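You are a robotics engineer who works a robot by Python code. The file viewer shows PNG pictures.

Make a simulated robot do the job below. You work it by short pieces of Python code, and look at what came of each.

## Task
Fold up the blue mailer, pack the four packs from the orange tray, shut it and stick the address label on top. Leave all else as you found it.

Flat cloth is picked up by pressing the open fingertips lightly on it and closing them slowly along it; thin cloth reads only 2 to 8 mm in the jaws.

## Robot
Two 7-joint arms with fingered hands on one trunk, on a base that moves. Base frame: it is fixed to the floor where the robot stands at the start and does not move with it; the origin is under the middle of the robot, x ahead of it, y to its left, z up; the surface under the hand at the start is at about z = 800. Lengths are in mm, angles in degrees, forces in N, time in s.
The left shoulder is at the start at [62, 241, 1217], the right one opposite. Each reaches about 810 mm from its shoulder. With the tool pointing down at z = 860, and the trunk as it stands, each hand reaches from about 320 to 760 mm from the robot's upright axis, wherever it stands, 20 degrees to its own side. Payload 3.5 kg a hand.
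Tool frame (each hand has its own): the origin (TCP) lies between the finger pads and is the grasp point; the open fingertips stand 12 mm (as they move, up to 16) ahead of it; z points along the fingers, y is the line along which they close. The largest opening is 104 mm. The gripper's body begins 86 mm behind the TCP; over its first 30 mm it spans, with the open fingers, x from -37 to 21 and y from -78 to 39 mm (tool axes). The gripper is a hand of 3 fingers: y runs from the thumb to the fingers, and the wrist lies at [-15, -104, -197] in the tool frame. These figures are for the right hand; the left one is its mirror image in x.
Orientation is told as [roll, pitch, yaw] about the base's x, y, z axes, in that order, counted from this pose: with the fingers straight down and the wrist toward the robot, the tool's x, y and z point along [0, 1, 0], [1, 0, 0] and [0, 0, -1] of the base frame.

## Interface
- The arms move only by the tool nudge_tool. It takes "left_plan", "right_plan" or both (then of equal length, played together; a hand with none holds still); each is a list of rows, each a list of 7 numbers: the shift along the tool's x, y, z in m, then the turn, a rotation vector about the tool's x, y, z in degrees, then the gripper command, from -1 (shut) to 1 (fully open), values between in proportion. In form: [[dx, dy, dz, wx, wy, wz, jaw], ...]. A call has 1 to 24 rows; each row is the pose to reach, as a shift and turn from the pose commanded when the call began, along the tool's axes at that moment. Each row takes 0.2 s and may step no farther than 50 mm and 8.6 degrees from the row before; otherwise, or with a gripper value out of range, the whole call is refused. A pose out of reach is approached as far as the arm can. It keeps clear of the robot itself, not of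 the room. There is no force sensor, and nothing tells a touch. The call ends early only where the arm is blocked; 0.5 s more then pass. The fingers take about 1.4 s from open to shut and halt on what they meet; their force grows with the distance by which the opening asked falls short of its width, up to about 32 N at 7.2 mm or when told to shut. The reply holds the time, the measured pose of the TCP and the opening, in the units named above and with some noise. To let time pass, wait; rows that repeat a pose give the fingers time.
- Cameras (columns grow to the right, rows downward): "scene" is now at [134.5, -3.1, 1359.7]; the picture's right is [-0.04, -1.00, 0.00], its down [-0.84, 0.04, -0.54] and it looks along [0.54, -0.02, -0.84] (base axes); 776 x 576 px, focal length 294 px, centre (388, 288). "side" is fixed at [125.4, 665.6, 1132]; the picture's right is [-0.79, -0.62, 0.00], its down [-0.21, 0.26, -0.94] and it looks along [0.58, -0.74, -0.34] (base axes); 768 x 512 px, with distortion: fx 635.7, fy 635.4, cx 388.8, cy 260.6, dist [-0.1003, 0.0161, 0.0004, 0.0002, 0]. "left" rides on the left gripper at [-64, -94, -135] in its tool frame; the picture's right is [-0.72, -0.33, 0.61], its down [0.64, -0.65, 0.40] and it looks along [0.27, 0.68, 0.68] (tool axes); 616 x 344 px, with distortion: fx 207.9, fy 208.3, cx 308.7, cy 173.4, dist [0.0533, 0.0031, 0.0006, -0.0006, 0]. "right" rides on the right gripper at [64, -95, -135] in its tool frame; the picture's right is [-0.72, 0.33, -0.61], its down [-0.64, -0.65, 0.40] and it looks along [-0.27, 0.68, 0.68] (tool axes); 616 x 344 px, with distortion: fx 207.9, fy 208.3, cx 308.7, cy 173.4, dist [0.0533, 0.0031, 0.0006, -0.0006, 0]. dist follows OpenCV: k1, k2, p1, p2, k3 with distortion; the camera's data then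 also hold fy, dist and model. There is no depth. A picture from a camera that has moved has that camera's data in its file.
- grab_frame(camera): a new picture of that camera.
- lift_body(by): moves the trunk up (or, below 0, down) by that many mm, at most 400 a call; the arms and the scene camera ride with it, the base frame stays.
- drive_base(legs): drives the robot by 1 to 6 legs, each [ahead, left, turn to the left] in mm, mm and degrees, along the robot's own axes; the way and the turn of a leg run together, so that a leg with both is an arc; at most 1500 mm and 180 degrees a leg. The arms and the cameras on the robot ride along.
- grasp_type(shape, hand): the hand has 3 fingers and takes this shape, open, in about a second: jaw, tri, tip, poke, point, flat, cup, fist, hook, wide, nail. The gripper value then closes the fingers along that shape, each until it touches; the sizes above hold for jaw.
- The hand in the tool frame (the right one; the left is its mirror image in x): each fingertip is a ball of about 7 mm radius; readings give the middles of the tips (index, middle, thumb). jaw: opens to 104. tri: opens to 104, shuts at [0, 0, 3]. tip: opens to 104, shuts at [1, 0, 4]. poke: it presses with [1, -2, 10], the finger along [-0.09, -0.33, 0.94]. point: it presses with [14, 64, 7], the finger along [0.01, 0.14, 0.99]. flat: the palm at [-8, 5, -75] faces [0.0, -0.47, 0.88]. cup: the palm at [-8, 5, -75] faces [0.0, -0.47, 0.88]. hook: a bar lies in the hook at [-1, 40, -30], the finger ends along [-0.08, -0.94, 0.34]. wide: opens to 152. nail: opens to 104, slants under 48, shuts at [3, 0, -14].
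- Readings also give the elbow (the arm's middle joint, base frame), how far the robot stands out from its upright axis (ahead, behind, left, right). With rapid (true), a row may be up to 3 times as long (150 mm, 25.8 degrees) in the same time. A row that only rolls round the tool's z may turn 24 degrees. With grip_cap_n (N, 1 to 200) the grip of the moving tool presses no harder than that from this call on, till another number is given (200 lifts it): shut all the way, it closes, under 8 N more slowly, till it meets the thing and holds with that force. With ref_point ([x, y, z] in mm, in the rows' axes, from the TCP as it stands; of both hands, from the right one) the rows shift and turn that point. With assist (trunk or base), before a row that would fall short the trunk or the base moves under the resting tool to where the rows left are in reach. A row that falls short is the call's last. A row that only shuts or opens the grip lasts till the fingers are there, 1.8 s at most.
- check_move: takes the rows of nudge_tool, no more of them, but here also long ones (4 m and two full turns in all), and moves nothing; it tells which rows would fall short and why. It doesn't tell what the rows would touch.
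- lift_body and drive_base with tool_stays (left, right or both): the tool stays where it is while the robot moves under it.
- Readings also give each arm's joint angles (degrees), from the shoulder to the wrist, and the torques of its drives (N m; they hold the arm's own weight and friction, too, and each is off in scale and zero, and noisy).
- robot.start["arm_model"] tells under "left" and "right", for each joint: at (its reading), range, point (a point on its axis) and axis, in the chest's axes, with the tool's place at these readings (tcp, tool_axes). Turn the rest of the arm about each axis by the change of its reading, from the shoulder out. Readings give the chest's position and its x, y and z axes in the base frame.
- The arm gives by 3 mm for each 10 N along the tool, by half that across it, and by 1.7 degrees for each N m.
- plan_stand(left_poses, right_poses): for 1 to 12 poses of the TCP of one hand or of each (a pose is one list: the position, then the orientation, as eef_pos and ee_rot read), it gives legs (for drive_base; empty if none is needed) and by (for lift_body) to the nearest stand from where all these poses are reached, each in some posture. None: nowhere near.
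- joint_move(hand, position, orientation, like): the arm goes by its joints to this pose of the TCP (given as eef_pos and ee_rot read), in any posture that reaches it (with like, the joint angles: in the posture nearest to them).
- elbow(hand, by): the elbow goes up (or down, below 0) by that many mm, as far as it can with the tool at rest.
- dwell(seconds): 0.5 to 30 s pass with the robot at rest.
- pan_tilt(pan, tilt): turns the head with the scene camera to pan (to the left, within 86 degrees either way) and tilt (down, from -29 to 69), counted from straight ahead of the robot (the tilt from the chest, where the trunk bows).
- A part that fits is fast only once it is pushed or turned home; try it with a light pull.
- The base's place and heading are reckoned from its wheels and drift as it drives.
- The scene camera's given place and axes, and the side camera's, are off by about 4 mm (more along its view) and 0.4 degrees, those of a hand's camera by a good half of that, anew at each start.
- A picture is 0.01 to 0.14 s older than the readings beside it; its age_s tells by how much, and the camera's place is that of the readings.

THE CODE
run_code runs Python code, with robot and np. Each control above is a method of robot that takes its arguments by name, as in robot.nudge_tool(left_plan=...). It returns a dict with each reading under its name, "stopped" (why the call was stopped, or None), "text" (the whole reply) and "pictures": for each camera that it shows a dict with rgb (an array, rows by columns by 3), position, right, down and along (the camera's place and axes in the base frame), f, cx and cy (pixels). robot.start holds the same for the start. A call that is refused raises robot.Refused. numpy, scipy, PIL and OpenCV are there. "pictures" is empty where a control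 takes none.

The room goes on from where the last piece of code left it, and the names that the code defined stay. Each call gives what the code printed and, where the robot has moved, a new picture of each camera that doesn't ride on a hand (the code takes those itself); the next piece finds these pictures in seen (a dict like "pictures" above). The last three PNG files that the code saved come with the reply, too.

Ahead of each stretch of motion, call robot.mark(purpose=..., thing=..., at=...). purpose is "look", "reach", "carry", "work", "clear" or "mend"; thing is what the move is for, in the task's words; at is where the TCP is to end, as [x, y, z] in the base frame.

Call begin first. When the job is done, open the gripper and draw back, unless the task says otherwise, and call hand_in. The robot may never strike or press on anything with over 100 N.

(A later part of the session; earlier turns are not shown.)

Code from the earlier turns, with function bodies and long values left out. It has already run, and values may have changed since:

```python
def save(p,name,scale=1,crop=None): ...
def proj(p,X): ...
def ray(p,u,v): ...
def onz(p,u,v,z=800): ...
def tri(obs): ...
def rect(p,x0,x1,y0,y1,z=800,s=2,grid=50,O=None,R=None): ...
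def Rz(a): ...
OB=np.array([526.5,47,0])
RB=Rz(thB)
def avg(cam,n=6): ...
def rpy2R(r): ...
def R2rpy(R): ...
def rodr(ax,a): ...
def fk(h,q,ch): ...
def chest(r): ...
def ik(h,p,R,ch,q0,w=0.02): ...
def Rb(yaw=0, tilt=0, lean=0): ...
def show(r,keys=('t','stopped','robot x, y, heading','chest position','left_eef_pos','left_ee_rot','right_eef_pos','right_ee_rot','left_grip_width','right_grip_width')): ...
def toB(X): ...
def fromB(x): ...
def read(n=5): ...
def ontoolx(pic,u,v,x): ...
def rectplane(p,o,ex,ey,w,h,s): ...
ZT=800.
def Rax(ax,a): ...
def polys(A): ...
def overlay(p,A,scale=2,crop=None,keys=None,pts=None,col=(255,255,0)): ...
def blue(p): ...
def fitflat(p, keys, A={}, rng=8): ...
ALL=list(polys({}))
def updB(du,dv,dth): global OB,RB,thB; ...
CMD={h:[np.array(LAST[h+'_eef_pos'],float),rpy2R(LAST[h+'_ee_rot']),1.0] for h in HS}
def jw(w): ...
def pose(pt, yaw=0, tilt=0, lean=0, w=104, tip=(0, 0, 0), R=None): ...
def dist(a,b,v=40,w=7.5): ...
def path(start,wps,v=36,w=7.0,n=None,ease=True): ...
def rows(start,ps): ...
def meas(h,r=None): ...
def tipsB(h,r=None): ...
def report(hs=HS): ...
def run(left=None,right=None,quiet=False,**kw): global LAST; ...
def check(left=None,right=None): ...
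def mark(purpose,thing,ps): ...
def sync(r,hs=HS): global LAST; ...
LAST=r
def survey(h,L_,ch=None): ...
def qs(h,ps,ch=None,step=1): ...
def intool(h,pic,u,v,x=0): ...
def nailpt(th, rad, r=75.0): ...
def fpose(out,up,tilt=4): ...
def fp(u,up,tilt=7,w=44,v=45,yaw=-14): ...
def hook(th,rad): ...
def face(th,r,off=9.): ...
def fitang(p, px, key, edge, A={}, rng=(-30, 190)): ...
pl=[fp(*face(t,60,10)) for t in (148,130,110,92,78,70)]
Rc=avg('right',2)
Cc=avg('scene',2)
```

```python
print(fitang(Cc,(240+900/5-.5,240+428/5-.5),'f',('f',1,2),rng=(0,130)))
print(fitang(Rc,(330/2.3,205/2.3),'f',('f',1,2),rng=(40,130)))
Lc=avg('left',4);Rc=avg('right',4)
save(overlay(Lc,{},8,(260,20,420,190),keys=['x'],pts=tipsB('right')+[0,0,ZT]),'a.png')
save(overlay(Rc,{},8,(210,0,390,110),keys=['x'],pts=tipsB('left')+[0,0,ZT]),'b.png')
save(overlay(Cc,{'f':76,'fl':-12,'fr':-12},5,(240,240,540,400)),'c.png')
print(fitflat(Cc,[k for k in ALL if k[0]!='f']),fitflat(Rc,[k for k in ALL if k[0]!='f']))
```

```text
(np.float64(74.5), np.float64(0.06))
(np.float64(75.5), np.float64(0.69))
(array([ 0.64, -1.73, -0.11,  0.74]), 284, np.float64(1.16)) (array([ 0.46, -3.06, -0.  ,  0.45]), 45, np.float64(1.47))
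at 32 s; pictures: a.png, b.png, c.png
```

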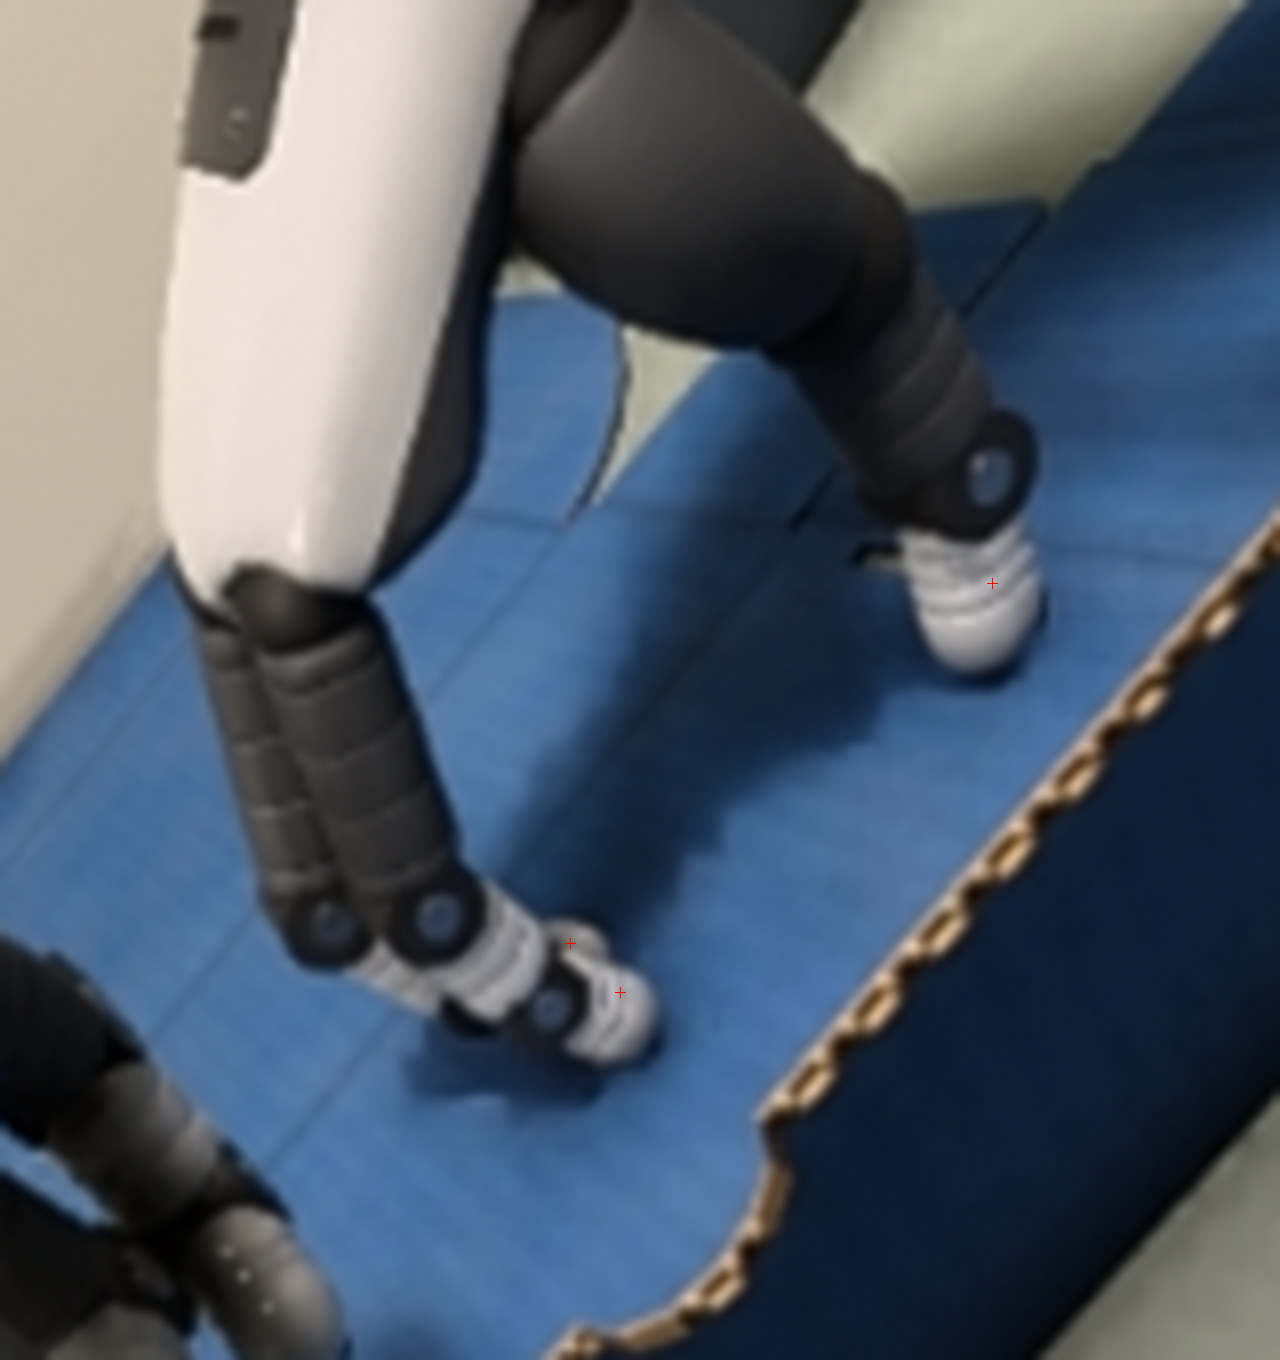

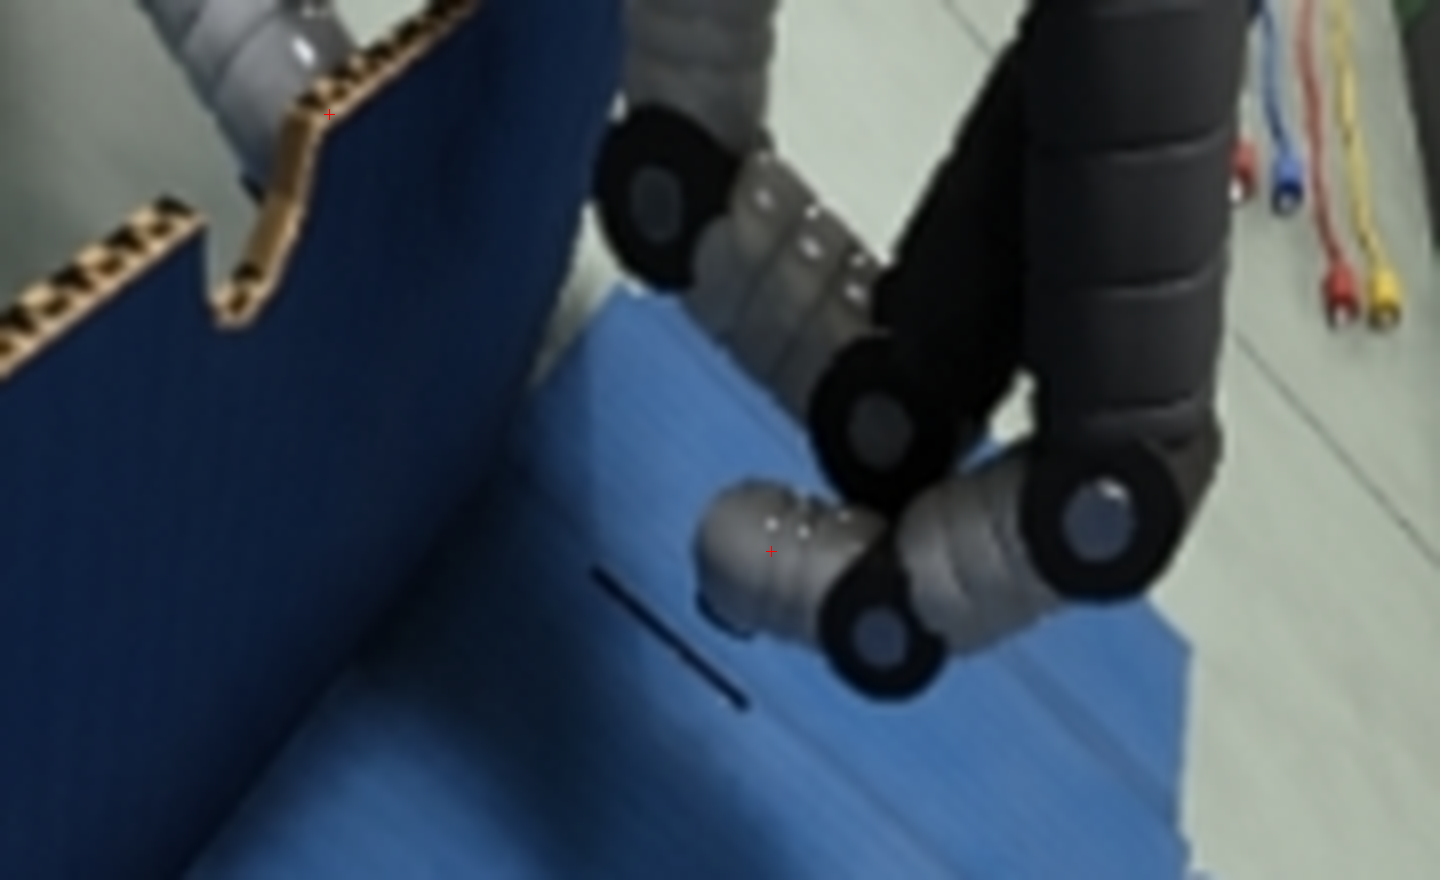

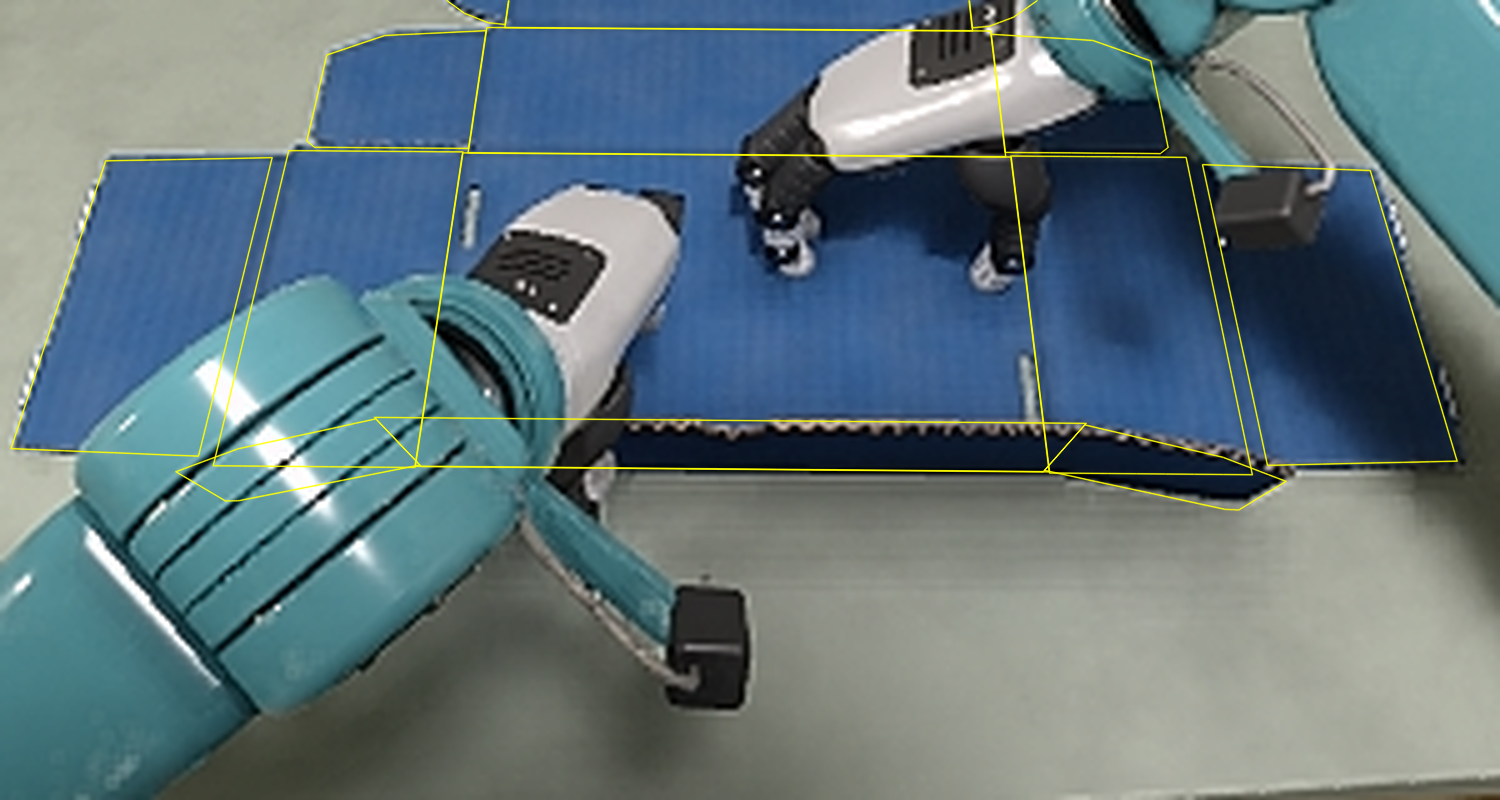

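```python
def pa(u,v): return (260+u/8-.5,20+v/8-.5)
def pb(u,v): return (210+u/8-.5,v/8-.5)
print('right jaw 62',LAST['right_fingertips'])
for n,px,x in [('i tip',(605,1015),6),('i dip disc',(550,1007),14),('i pip disc',(437,915),17),('i mcp',(305,600),11),('m pip disc',(327,922),-3),('t tip',(975,610),0),('t ip disc',(988,475),10),('t mcp',(840,260),3),('t base',(620,130),3)]:
    print(n,intool('right',Lc,*pa(*px),x).round())
print('left nail 44',LAST['left_fingertips'])
for n,px,x in [('i tip',(765,550),-1),('i dip disc',(882,637),-9),('i pip disc',(1098,520),-13),('m pip disc',(880,428),3),('m dip disc',(657,203),2)]:
    print(n,intool('left',Rc,*pb(*px),x).round())
```

```text
right jaw 62 [[7.1, 38.1, 3.4], [-11.5, 38.4, 2.9], [0.2, -40.7, 2.7]]
i tip [ 6. 42.  5.]
i dip disc [14. 47. -9.]
i pip disc [ 17.  48. -35.]
i mcp [ 11.  32. -76.]
m pip disc [ -3.  61. -36.]
t tip [  0. -37.   4.]
t ip disc [ 10. -44. -17.]
t mcp [  3. -44. -51.]
t base [  3. -30. -82.]
left nail 44 [[-0.8, 28.7, -13.8], [8.5, -4.3, -46.8], [-0.5, -30.2, -15.2]]
i tip [ -1.  28. -13.]
i dip disc [ -9.  44. -19.]
i pip disc [-13.  55. -42.]
m pip disc [  3.  31. -29.]
m dip disc [  2.   2. -30.]
at 32 s; pictures: none, as the robot has not moved
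```

```python
HM={'jaw':{0:dict(i=[(6,7,4),(7,19,-6),(9,32,-32)],m=[(-11,7,4),(-12,22,-5),(-12,42,-30)],t=[(0,-8,3),(0,-23,-14),(0,-33,-50)]),
           62:dict(i=[(6,38,3.4),(7,44,-10),(9,45,-36)],m=[(-11.5,38,3),(-12,49,-10),(-12,57,-37)],t=[(0,-39,2.7),(0,-46,-18),(0,-45,-52)]),
           104:dict(i=[(6,58,3),(7,58,-12),(10,52,-38)],m=[(-11.5,58.5,3.6),(-12,65,-12),(-13,63,-41)],t=[(0,-59,2),(0,-54,-19),(0,-45,-54)])},
    'nail':{0:dict(i=[(3,7,-14),(3,23,-19),(6,43,-33)],m=[(-8.5,-4,-47),(-9,2,-30),(-11,31,-29)],t=[(2,-8,-14),(1,-29,-26),(0,-37,-58)]),
           44:dict(i=[(1,29,-14),(2,44,-19.5),(6,55,-42)],m=[(-8.5,-4,-47),(-9,2,-30),(-11,31,-29)],t=[(0,-30,-15),(0,-51,-28),(0,-50,-60)]),
           104:dict(i=[(1,57.5,3.5),(3,58,-12),(8,52,-38)],m=[(-8.5,-3,-45),(-9,2,-30),(-11,31,-29)],t=[(0,-58.5,2.3),(0,-54,-19),(0,-45,-54)])}}
def caps(h,shape,w):
    M=HM[shape];ks=sorted(M)
    g=lambda f:np.array([[np.interp(w,ks,[M[k][f][j][c] for k in ks]) for c in range(3)] for j in range(3)])
    I,Mi,T=g('i'),g('m'),g('t');out=[]
    for nm,F,mcp in(('index',I,(11,29,-76)),('middle',Mi,(-14,33,-79))):
        out+=[(nm+'tip',F[0],F[1],7,7.5),(nm,F[1],F[2],8,9),(nm,F[2],mcp,9,10),('palm',mcp,(mcp[0]*.8-5,-45,-115),13,22)]
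    out+=[('thumbtip',T[0],T[1],7.3,8.5),('thumb',T[1],T[2],10,10.5),('thumbbase',T[2],(0,-36,-82),11,17),('palm',(0,-36,-85),(-12,-55,-130),17,32),('wrist',(-15,-68,-148),(-15,-104,-197),38,48),('cam',(64,-97,-138),(15,-80,-158),19,8)]
    pts=[];nm_=[]
    for n,a,b,r1,r2 in out:
        for t in np.linspace(0,1,6): pts.append(np.r_[np.array(a)*(1-t)+np.array(b)*t,r1*(1-t)+r2*t]);nm_.append(n)
    pts=np.array(pts)
    if h=='left': pts[:,0]*=-1
    return pts,np.array(nm_)
def handB(h,shape,ps):
    pts,nm=caps(h,shape,(ps[2]+1)*52);X=(pts[:,:3]@ps[1].T+ps[0]-OB)@RB
    return X,pts[:,3],nm
def polydist(X,pl):
    n=np.cross(pl[1]-pl[0],pl[-1]-pl[0]);n/=np.linalg.norm(n);c=pl.mean(0)
    ins=np.ones(len(X),bool);de=np.full(len(X),1e9)
    for i in range(len(pl)):
        a,b=pl[i],pl[(i+1)%len(pl)];t=b-a;m=np.cross(t,n);m*=np.sign(m@(a-c));ins&=(X-a)@m<=0
        s=np.clip((X-a)@t/(t@t),0,1);de=np.minimum(de,np.linalg.norm(X-a-s[:,None]*t,axis=1))
    return np.where(ins,np.abs((X-pl[0])@n),de)-1.3
def clear(h,shape,pss,As,other=None,lim=7,skip=()):
    for i,ps in enumerate(pss):
        A=As[i] if isinstance(As,list) else As
        X,r_,nm=handB(h,shape,ps);msg=[]
        for k,pl in polys(A).items():
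            if k in skip: continue
            d=polydist(X,pl)-r_;j=d.argmin()
            if d[j]<lim: msg.append(f'{k}:{nm[j]} {d[j]:.0f}')
        d=X[:,2]-r_-ZT;j=d.argmin()
        if d[j]<lim: msg.append(f'table:{nm[j]} {d[j]:.0f}')
        if other:
            o=other[2][min(i,len(other[2])-1)] if isinstance(other[2][0],list) else other[2]
            Y,r2,n2=handB(other[0],other[1],o);D=np.linalg.norm(X[:,None]-Y[None],axis=2)-r_[:,None]-r2[None];a,b=np.unravel_index(D.argmin(),D.shape)
            if D[a,b]<15: msg.append(f'other:{nm[a]}-{n2[b]} {D[a,b]:.0f}')
        if msg: print(i,', '.join(msg))
def earpt(end,side,al,ep,r,b,off):
    sg=-1 if end=='f' else 1;a=np.radians(al);e=np.radians(ep)
    d=np.array([sg*np.cos(a),0,np.sin(a)]);n=np.array([-sg*np.sin(a),0,np.cos(a)]);y=np.array([0,side,0.])
    return np.array([sg*76,side*118,1.5])+r*d+b*(np.cos(e)*y+np.sin(e)*n)+off*(np.sin(e)*y-np.cos(e)*n)
OFFL=np.array([2.5,1.2,0.0])
TO=(0,-58.5,2.3)
A0={'f':75,'fl':-8,'fr':-8}
eps=[-8,12,35,58,80,100,118,132]
sweep=[pose(earpt('f',1,a_,e,36,56,9.5)-OFFL,y,24,w=104,tip=TO) for e,a_,y in zip(eps,[75,78,80,79,76,72,69,67],[-62,-58,-52,-46,-40,-34,-30,-28])]
app=path(CMD['left'],[pose((-112,75,66),-28,12,w=60,tip=(0,-38,-11)),pose((-120,135,52),-52,22,w=104,tip=TO),pose(earpt('f',1,75,-8,36,56,17)-OFFL,-62,24,w=104,tip=TO)])
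clear('left','nail',app,A0,('right','jaw',CMD['right']))
print('sweep');clear('left','nail',sweep,[{**A0,'f':a_,'fl':e} for e,a_ in zip(eps,[75,78,80,79,76,72,69,67])],('right','jaw',CMD['right']))
print(qs('left',app+sweep));check(app+sweep)
```

```text
0 f:thumbtip 5
7 fl:thumb 6
8 fl:thumb 3
sweep
0 fl:thumb -5
1 fl:thumb -1
2 fl:thumb 1
3 fl:thumb 1
4 fl:thumb 0
5 fl:thumbtip -1
6 fl:thumbtip -1
7 fl:thumbtip -2
[[ 26.  18. -49. 133.  -2. -93.  37.   0.]
 [ 26.  23. -47. 136.   4. -87.  34.   0.]
 [ 25.  28. -45. 138.  10. -81.  31.   0.]
 [ 24.  34. -43. 139.  17. -73.  27.   0.]
 [ 24.  40. -41. 139.  25. -64.  23.   0.]
 [ 23.  46. -39. 138.  33. -54.  17.   0.]
 [ 24.  53. -40. 137.  43. -44.   9.   0.]
 [ 26.  60. -43. 132.  59. -33.  -6.   0.]
 [ 27.  63. -45. 128.  72. -29. -19.   0.]
 [ 28.  62. -45. 127.  73. -29. -21.   0.]
 [ 30.  60. -43. 125.  69. -31. -15.   0.]
 [ 29.  55. -40. 124.  59. -35.  -5.   0.]
 [ 29.  48. -37. 123.  47. -41.   5.   0.]
 [ 28.  41. -36. 124.  35. -49.  12.   0.]
 [ 27.  34. -35. 126.  24. -56.  19.   0.]
 [ 26.  29. -36. 127.  15. -61.  23.   0.]
 [ 25.  26. -38. 128.  10. -64.  25.   0.]]
left 17 ['every row is in reach']
at 32 s; pictures: scene, side
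```

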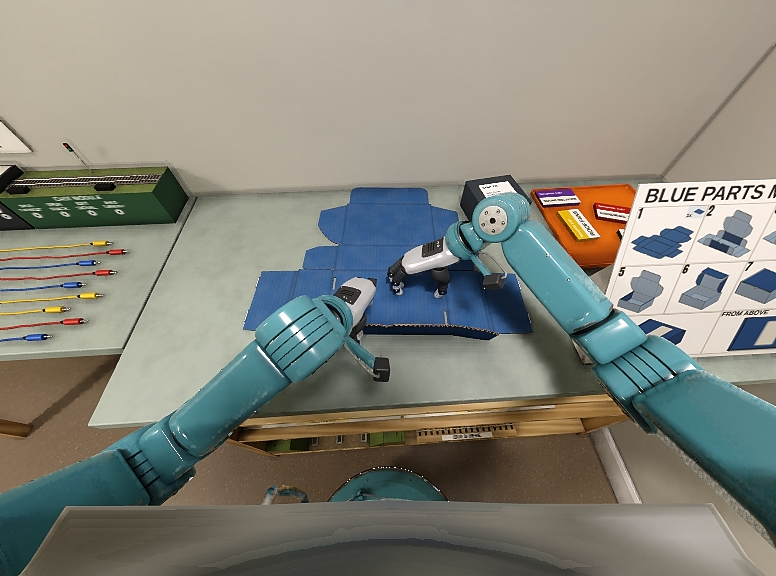

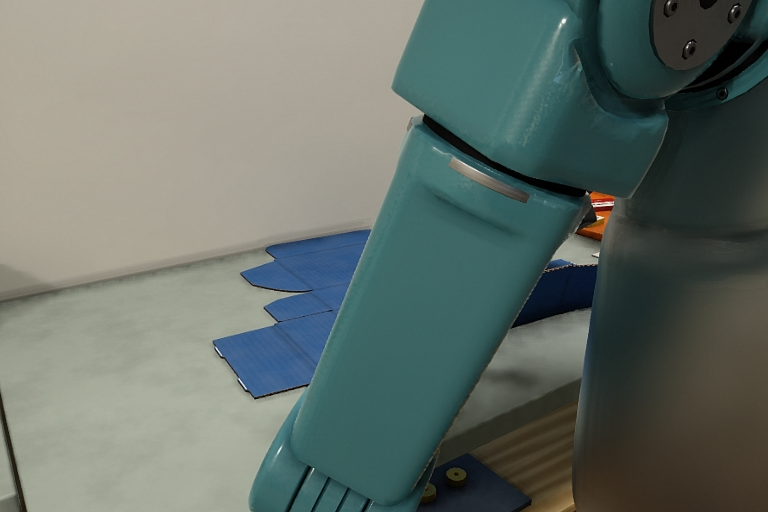

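```python
mark('work','front left ear of the blue mailer',sweep)
run(app+sweep); print(LAST['left_joint torques'])
Rc=avg('right',2);Lc=avg('left',2);Cc=avg('scene',2)
A={'f':70,'fl':132,'fr':-8}
save(overlay(Rc,A,4,(100,0,450,260),keys=['f','floor','fl','fr']),'a.png')
save(overlay(Lc,A,2.3,keys=['f','floor','fl','fr']),'b.png')
save(overlay(Cc,A,5,(240,240,540,400),keys=['f','floor','fl','fr']),'c.png')
```

```text
["left joints allow a turn about the tool's z of: [290.0, -60.0]"]
t 35.4
left tcp [ 2.2 62.8 80.3] err [4.3 1.1 1. ] rot [-0.6 -0.3 -0.1] w 90.8 tips [[50.3, 37.7, 102.1], [-14.2, 81.5, 121.0], [-43.3, 88.2, 54.2]] q [26.0, 28.0, -39.0, 128.0, 10.0, -62.0, 27.0]
right tcp [ 16.1 -65.9  13.6] err [2.1 0.4 6.1] rot [0.1 0.1 0. ] w 61.7 tips [[16.4, -27.6, 9.7], [33.7, -29.8, 10.7], [9.3, -106.0, 10.8]] q [46.0, 19.0, -38.0, 90.0, 62.0, -80.0, -40.0]
[5.71, 1.09, 3.49, 5.63, -0.04, 1.01, 0.13]
at 36 s; pictures: scene, side, a.png, b.png, c.png
```

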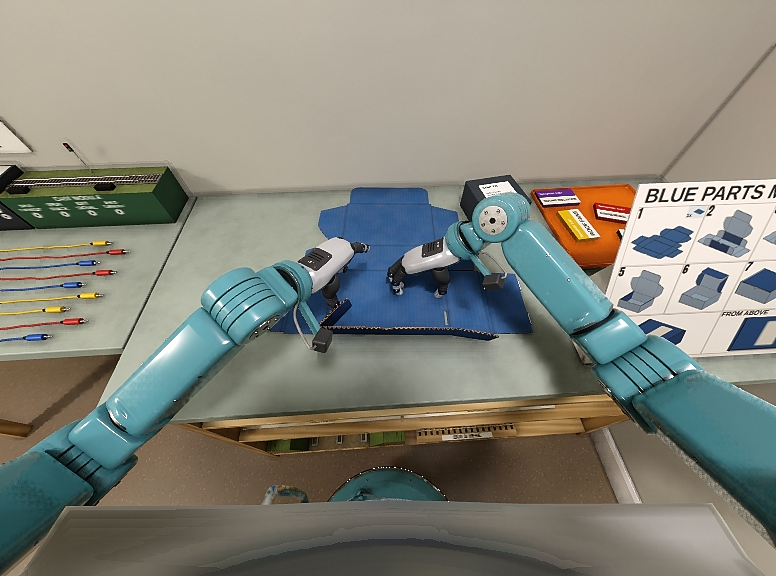

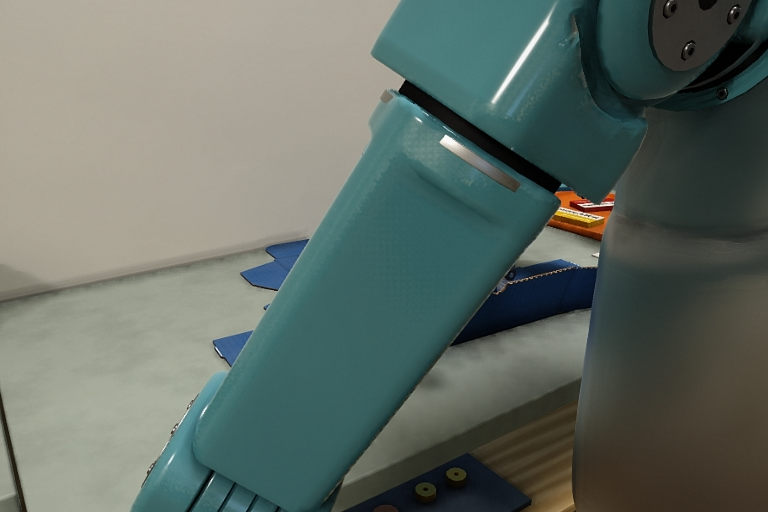

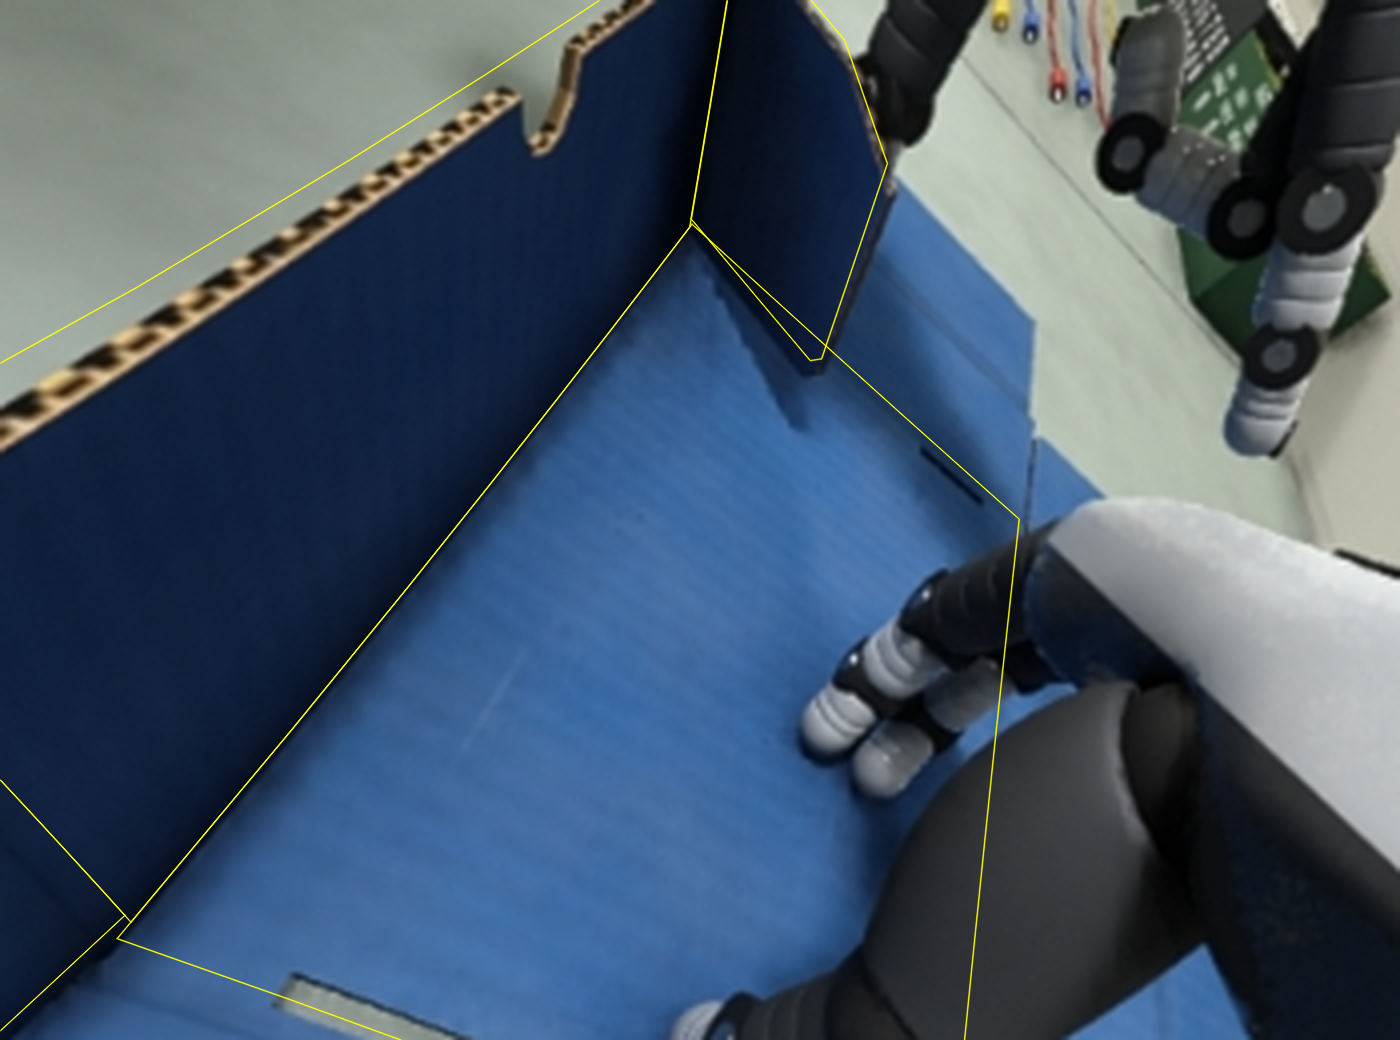

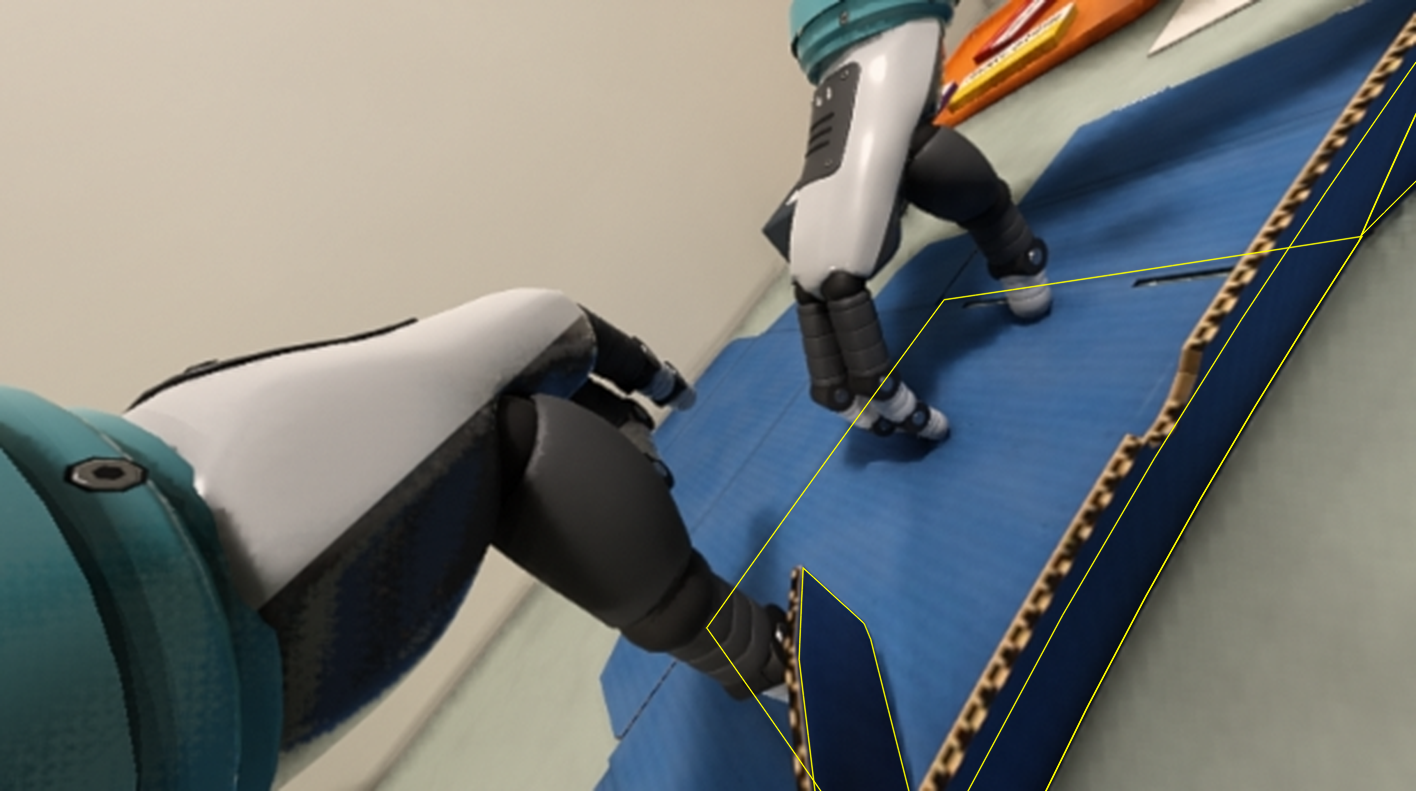

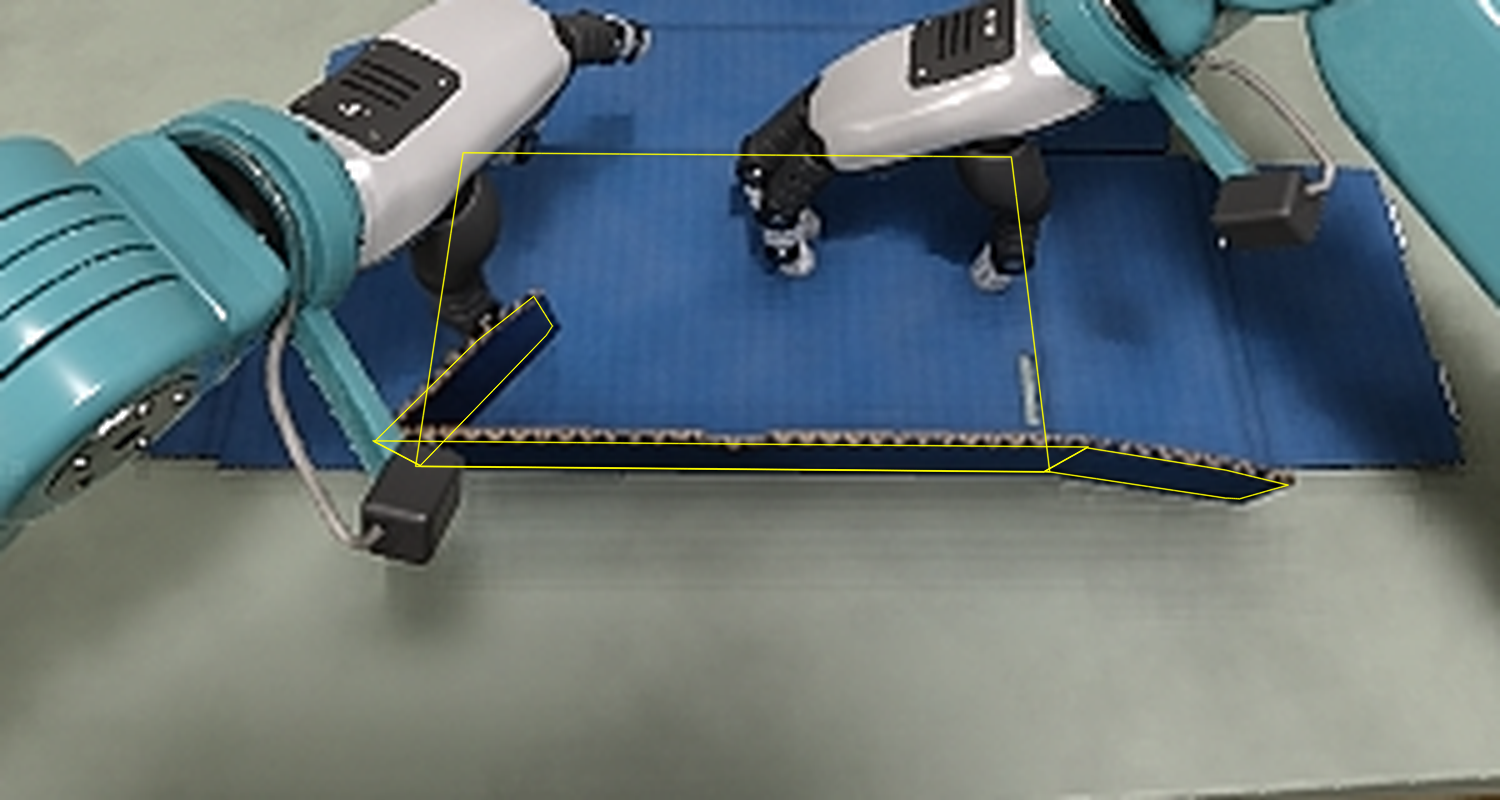

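```python
TN=np.array([-0.6,-30.3,-15.0])
def nl(u,v,z,yaw=-76,tilt=7,w=44,tip=TN): return pose(np.array([u,v,z])-OFFL,yaw,tilt,w=w,tip=tip)
pl=path(CMD['left'],[nl(5,122,58,-42,21,90,(0,-51,0)),nl(68,178,36,-62,13,55,(0,-36,-12)),nl(106,204,15)])
clear('left','nail',pl,{'f':75,'fl':70,'fr':-8},('right','jaw',CMD['right']))
print(qs('left',pl)[-1]);check(pl)
mark('reach','back left ear of the blue mailer',pl)
run(pl); print(LAST['left_joint torques'],LAST['left_fingertips'])
Rc=avg('right',2);Lc=avg('left',3);Cc=avg('scene',2)
A={'f':75,'fl':70,'fr':-8}
save(overlay(Rc,A,4,(100,0,450,260),keys=['f','floor','fl','fr']),'a.png')
save(overlay(Lc,A,4,(220,60,560,344),pts=tipsB('left')+[0,0,ZT]),'b.png')
save(overlay(Cc,A,5,(240,200,540,400),keys=['f','floor','fl','fr']),'c.png')
print(fitflat(Lc,['bl'],A),fitflat(Lc,['bl','il','ol','dl'],A))
```

```text
[ 60.  26. -43.  57.  87. -71. -67.   0.]
left 9 ['every row is in reach']
["left joints allow a turn about the tool's z of: [20.0, -190.0]"]
t 40.5
left tcp [116.1 172.4   5.1] err [4.3 0.4 1.3] rot [-0.4 -0.4 -0. ] w 43.4 tips [[121.6, 146.3, 22.4], [121.6, 184.4, 51.0], [107.6, 201.2, 16.1]] q [63.0, 28.0, -49.0, 56.0, 93.0, -68.0, -69.0]
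right tcp [ 16.1 -66.   13.6] err [2.1 0.3 6.1] rot [0.1 0.1 0. ] w 61.7 tips [[16.4, -27.7, 9.7], [33.7, -29.9, 10.7], [9.3, -106.1, 10.8]] q [46.0, 19.0, -38.0, 90.0, 62.0, -80.0, -40.0]
[10.69, 2.67, 4.79, 4.34, 0.75, 0.36, 0.12] [[-0.9, 28.6, -13.7], [8.5, -4.3, -46.8], [-1.2, -28.3, -14.8]]
(array([-7.92,  8.28, -5.29, -0.78]), 17, np.float64(1.34)) (array([ 6.98, -1.46,  0.06, -0.55]), 34, np.float64(1.21))
at 41 s; pictures: scene, side, a.png, b.png, c.png
```

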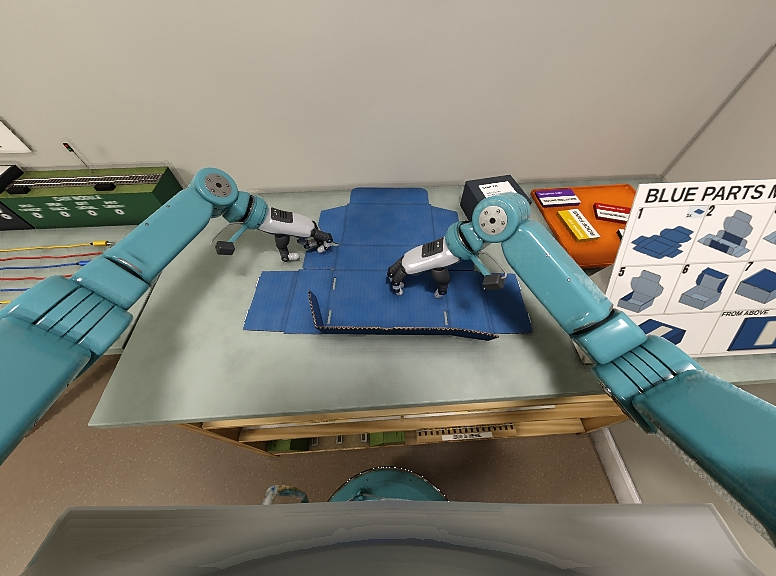

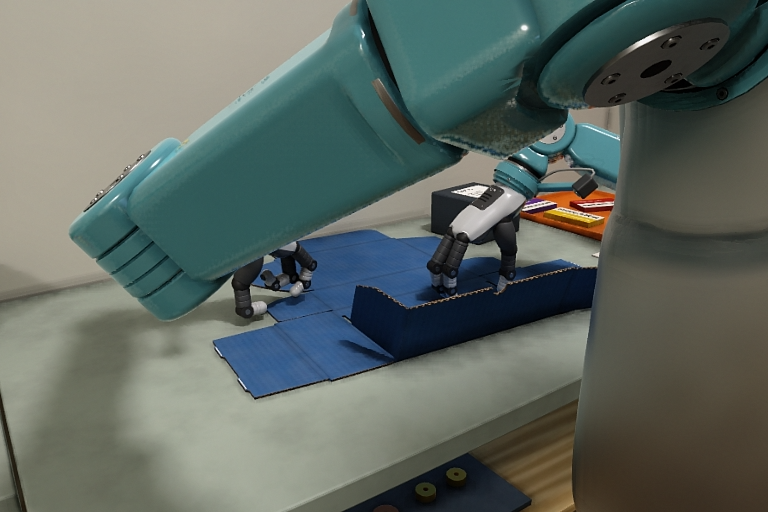

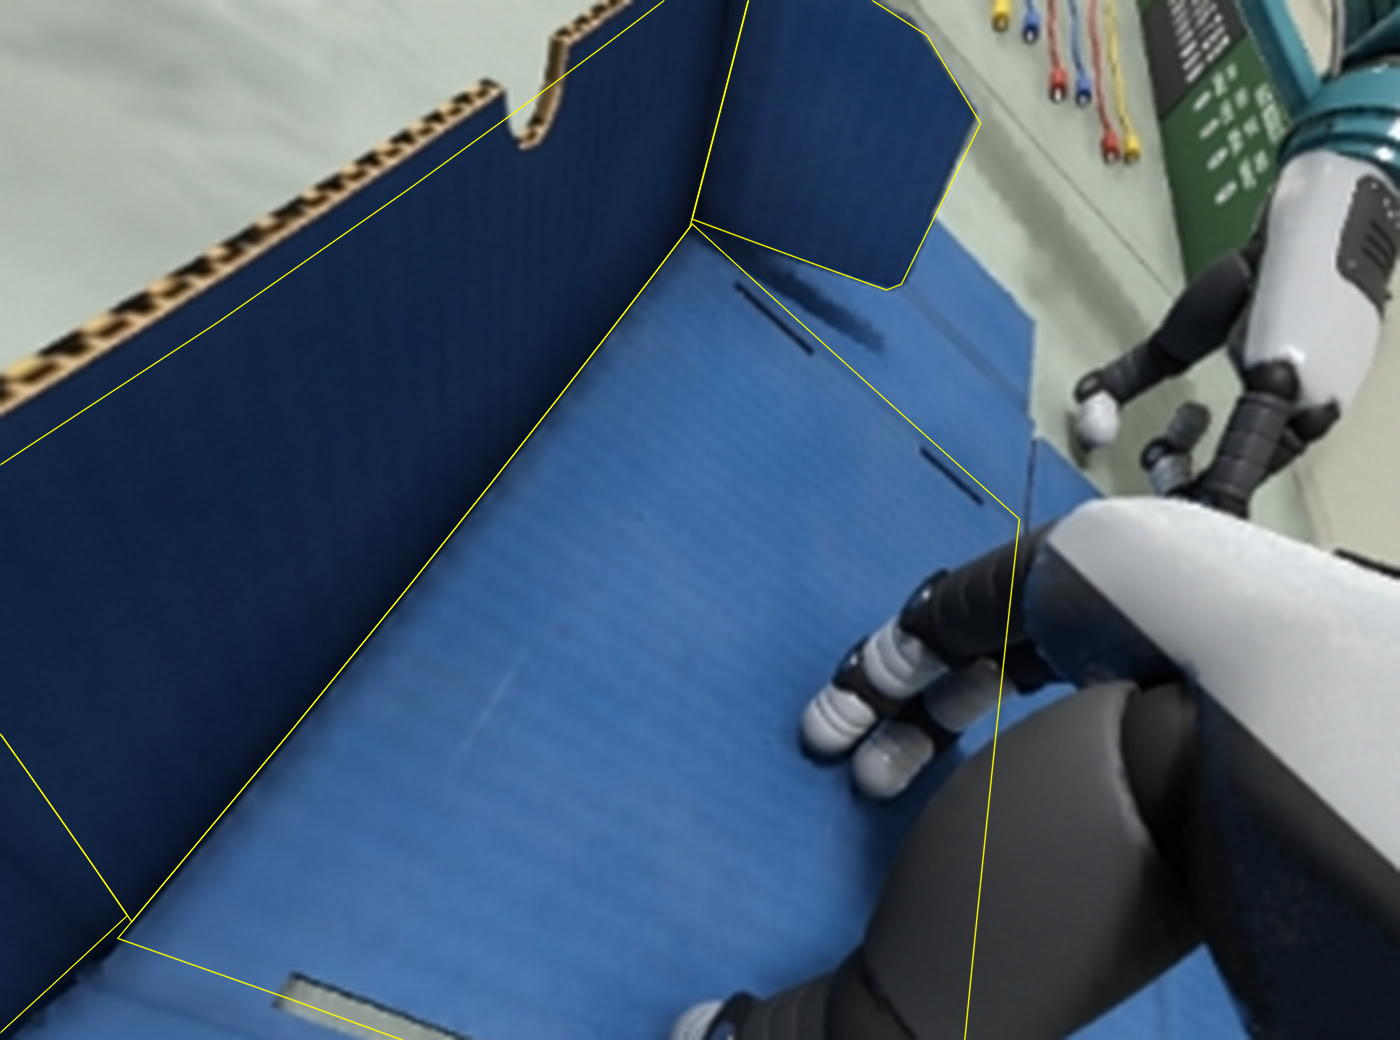

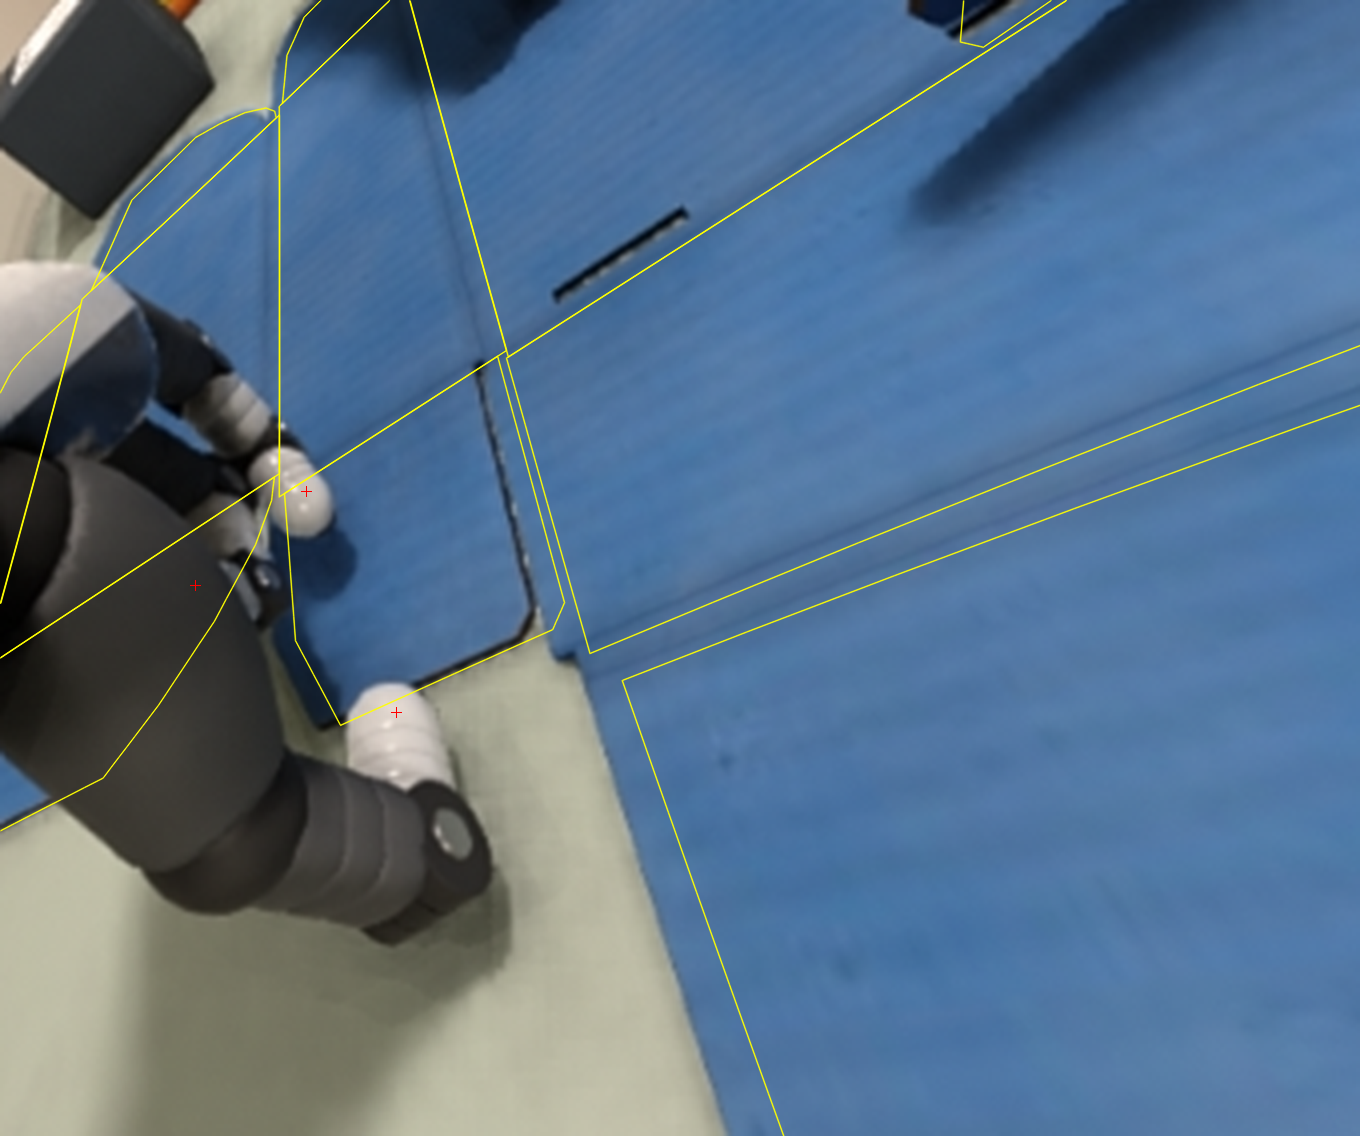

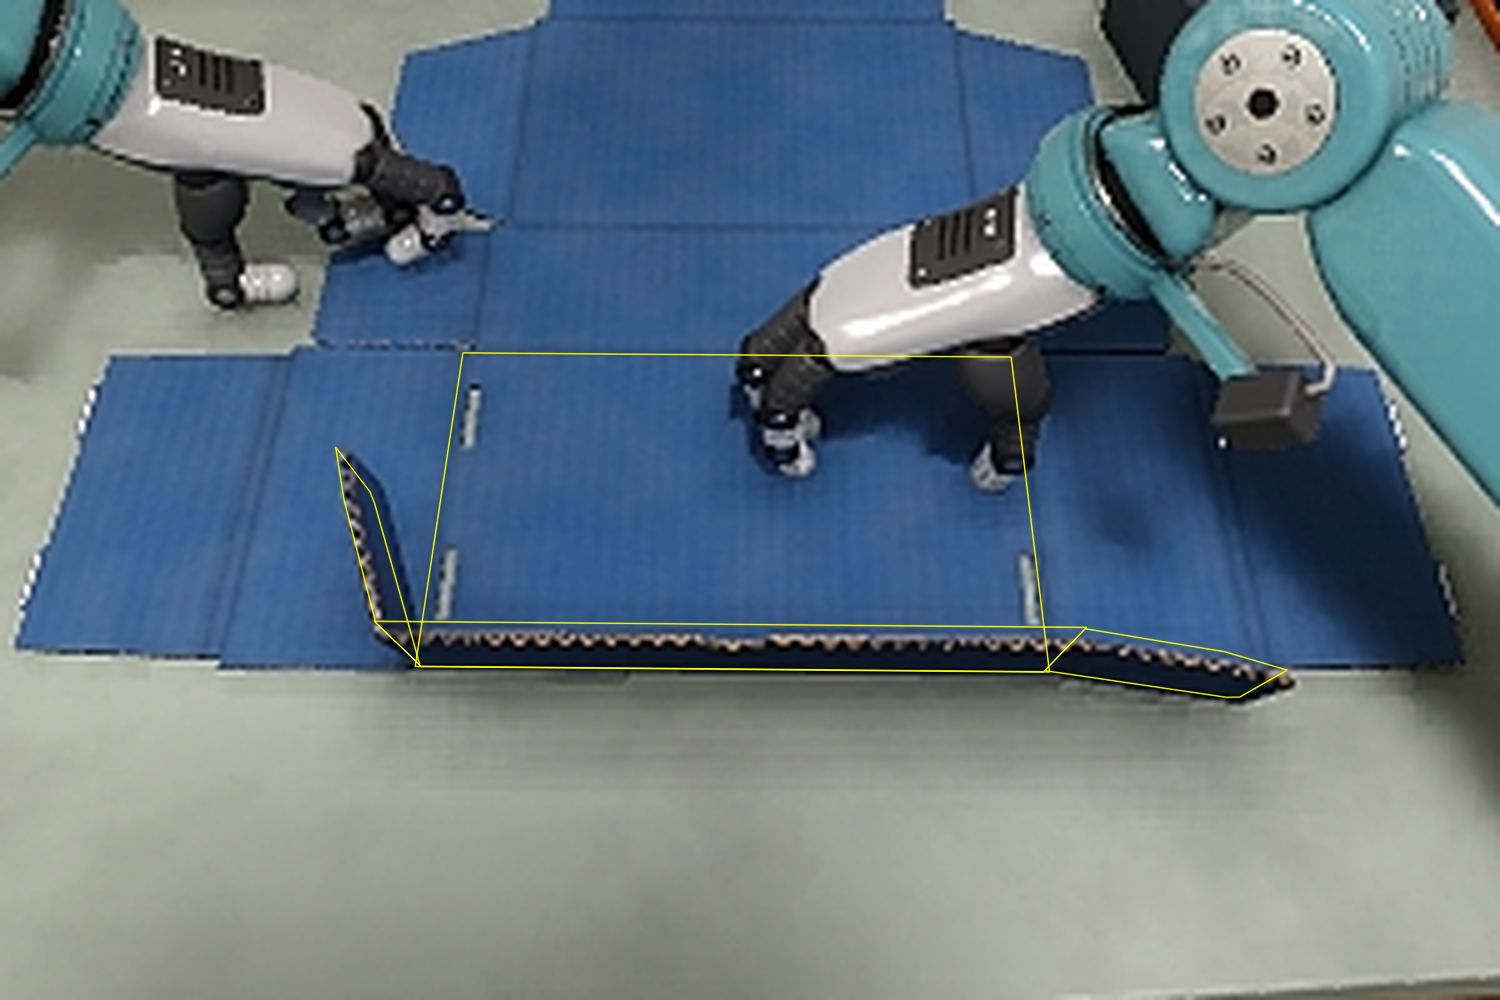

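```python
print(toB(onz(Lc,220+470/4-.5,60+657/4-.5,801.5)))
def edgelift(f,edge,h=None):
    # f(out,z) -> pose; edge = commanded 'out' at which the fingertip meets the board's edge
    global ZC
    pl=[f(edge+8,9),f(edge+7,4.8),f(edge+3,4.8)]
    run(**{h:pl},quiet=True)
    p,R=meas(h);e=(p-CMD[h][0])[2];print('press err',round(e,1),tipsB(h)[2].round(1))
    return e
mark('work','back left ear of the blue mailer',nl(108,128,72))
e=edgelift(lambda o,z:nl(108,o,z),194.5,'left')
report(['left'])
```

```text
[ 99.82126566 188.10506906 801.5       ]
["left joints allow a turn about the tool's z of: [20.0, -180.0]"]
press err 3.5 [109.  197.8   8.4]
left tcp [117.9 168.   -2.9] err [4.1 2.5 3.5] rot [-0.  -0.6  0.2] w 44.2 tips [[123.3, 140.9, 14.6], [123.2, 179.8, 43.1], [109.0, 197.8, 8.4]] q [63.0, 26.0, -49.0, 54.0, 92.0, -67.0, -69.0]
at 41 s; pictures: scene, side
```

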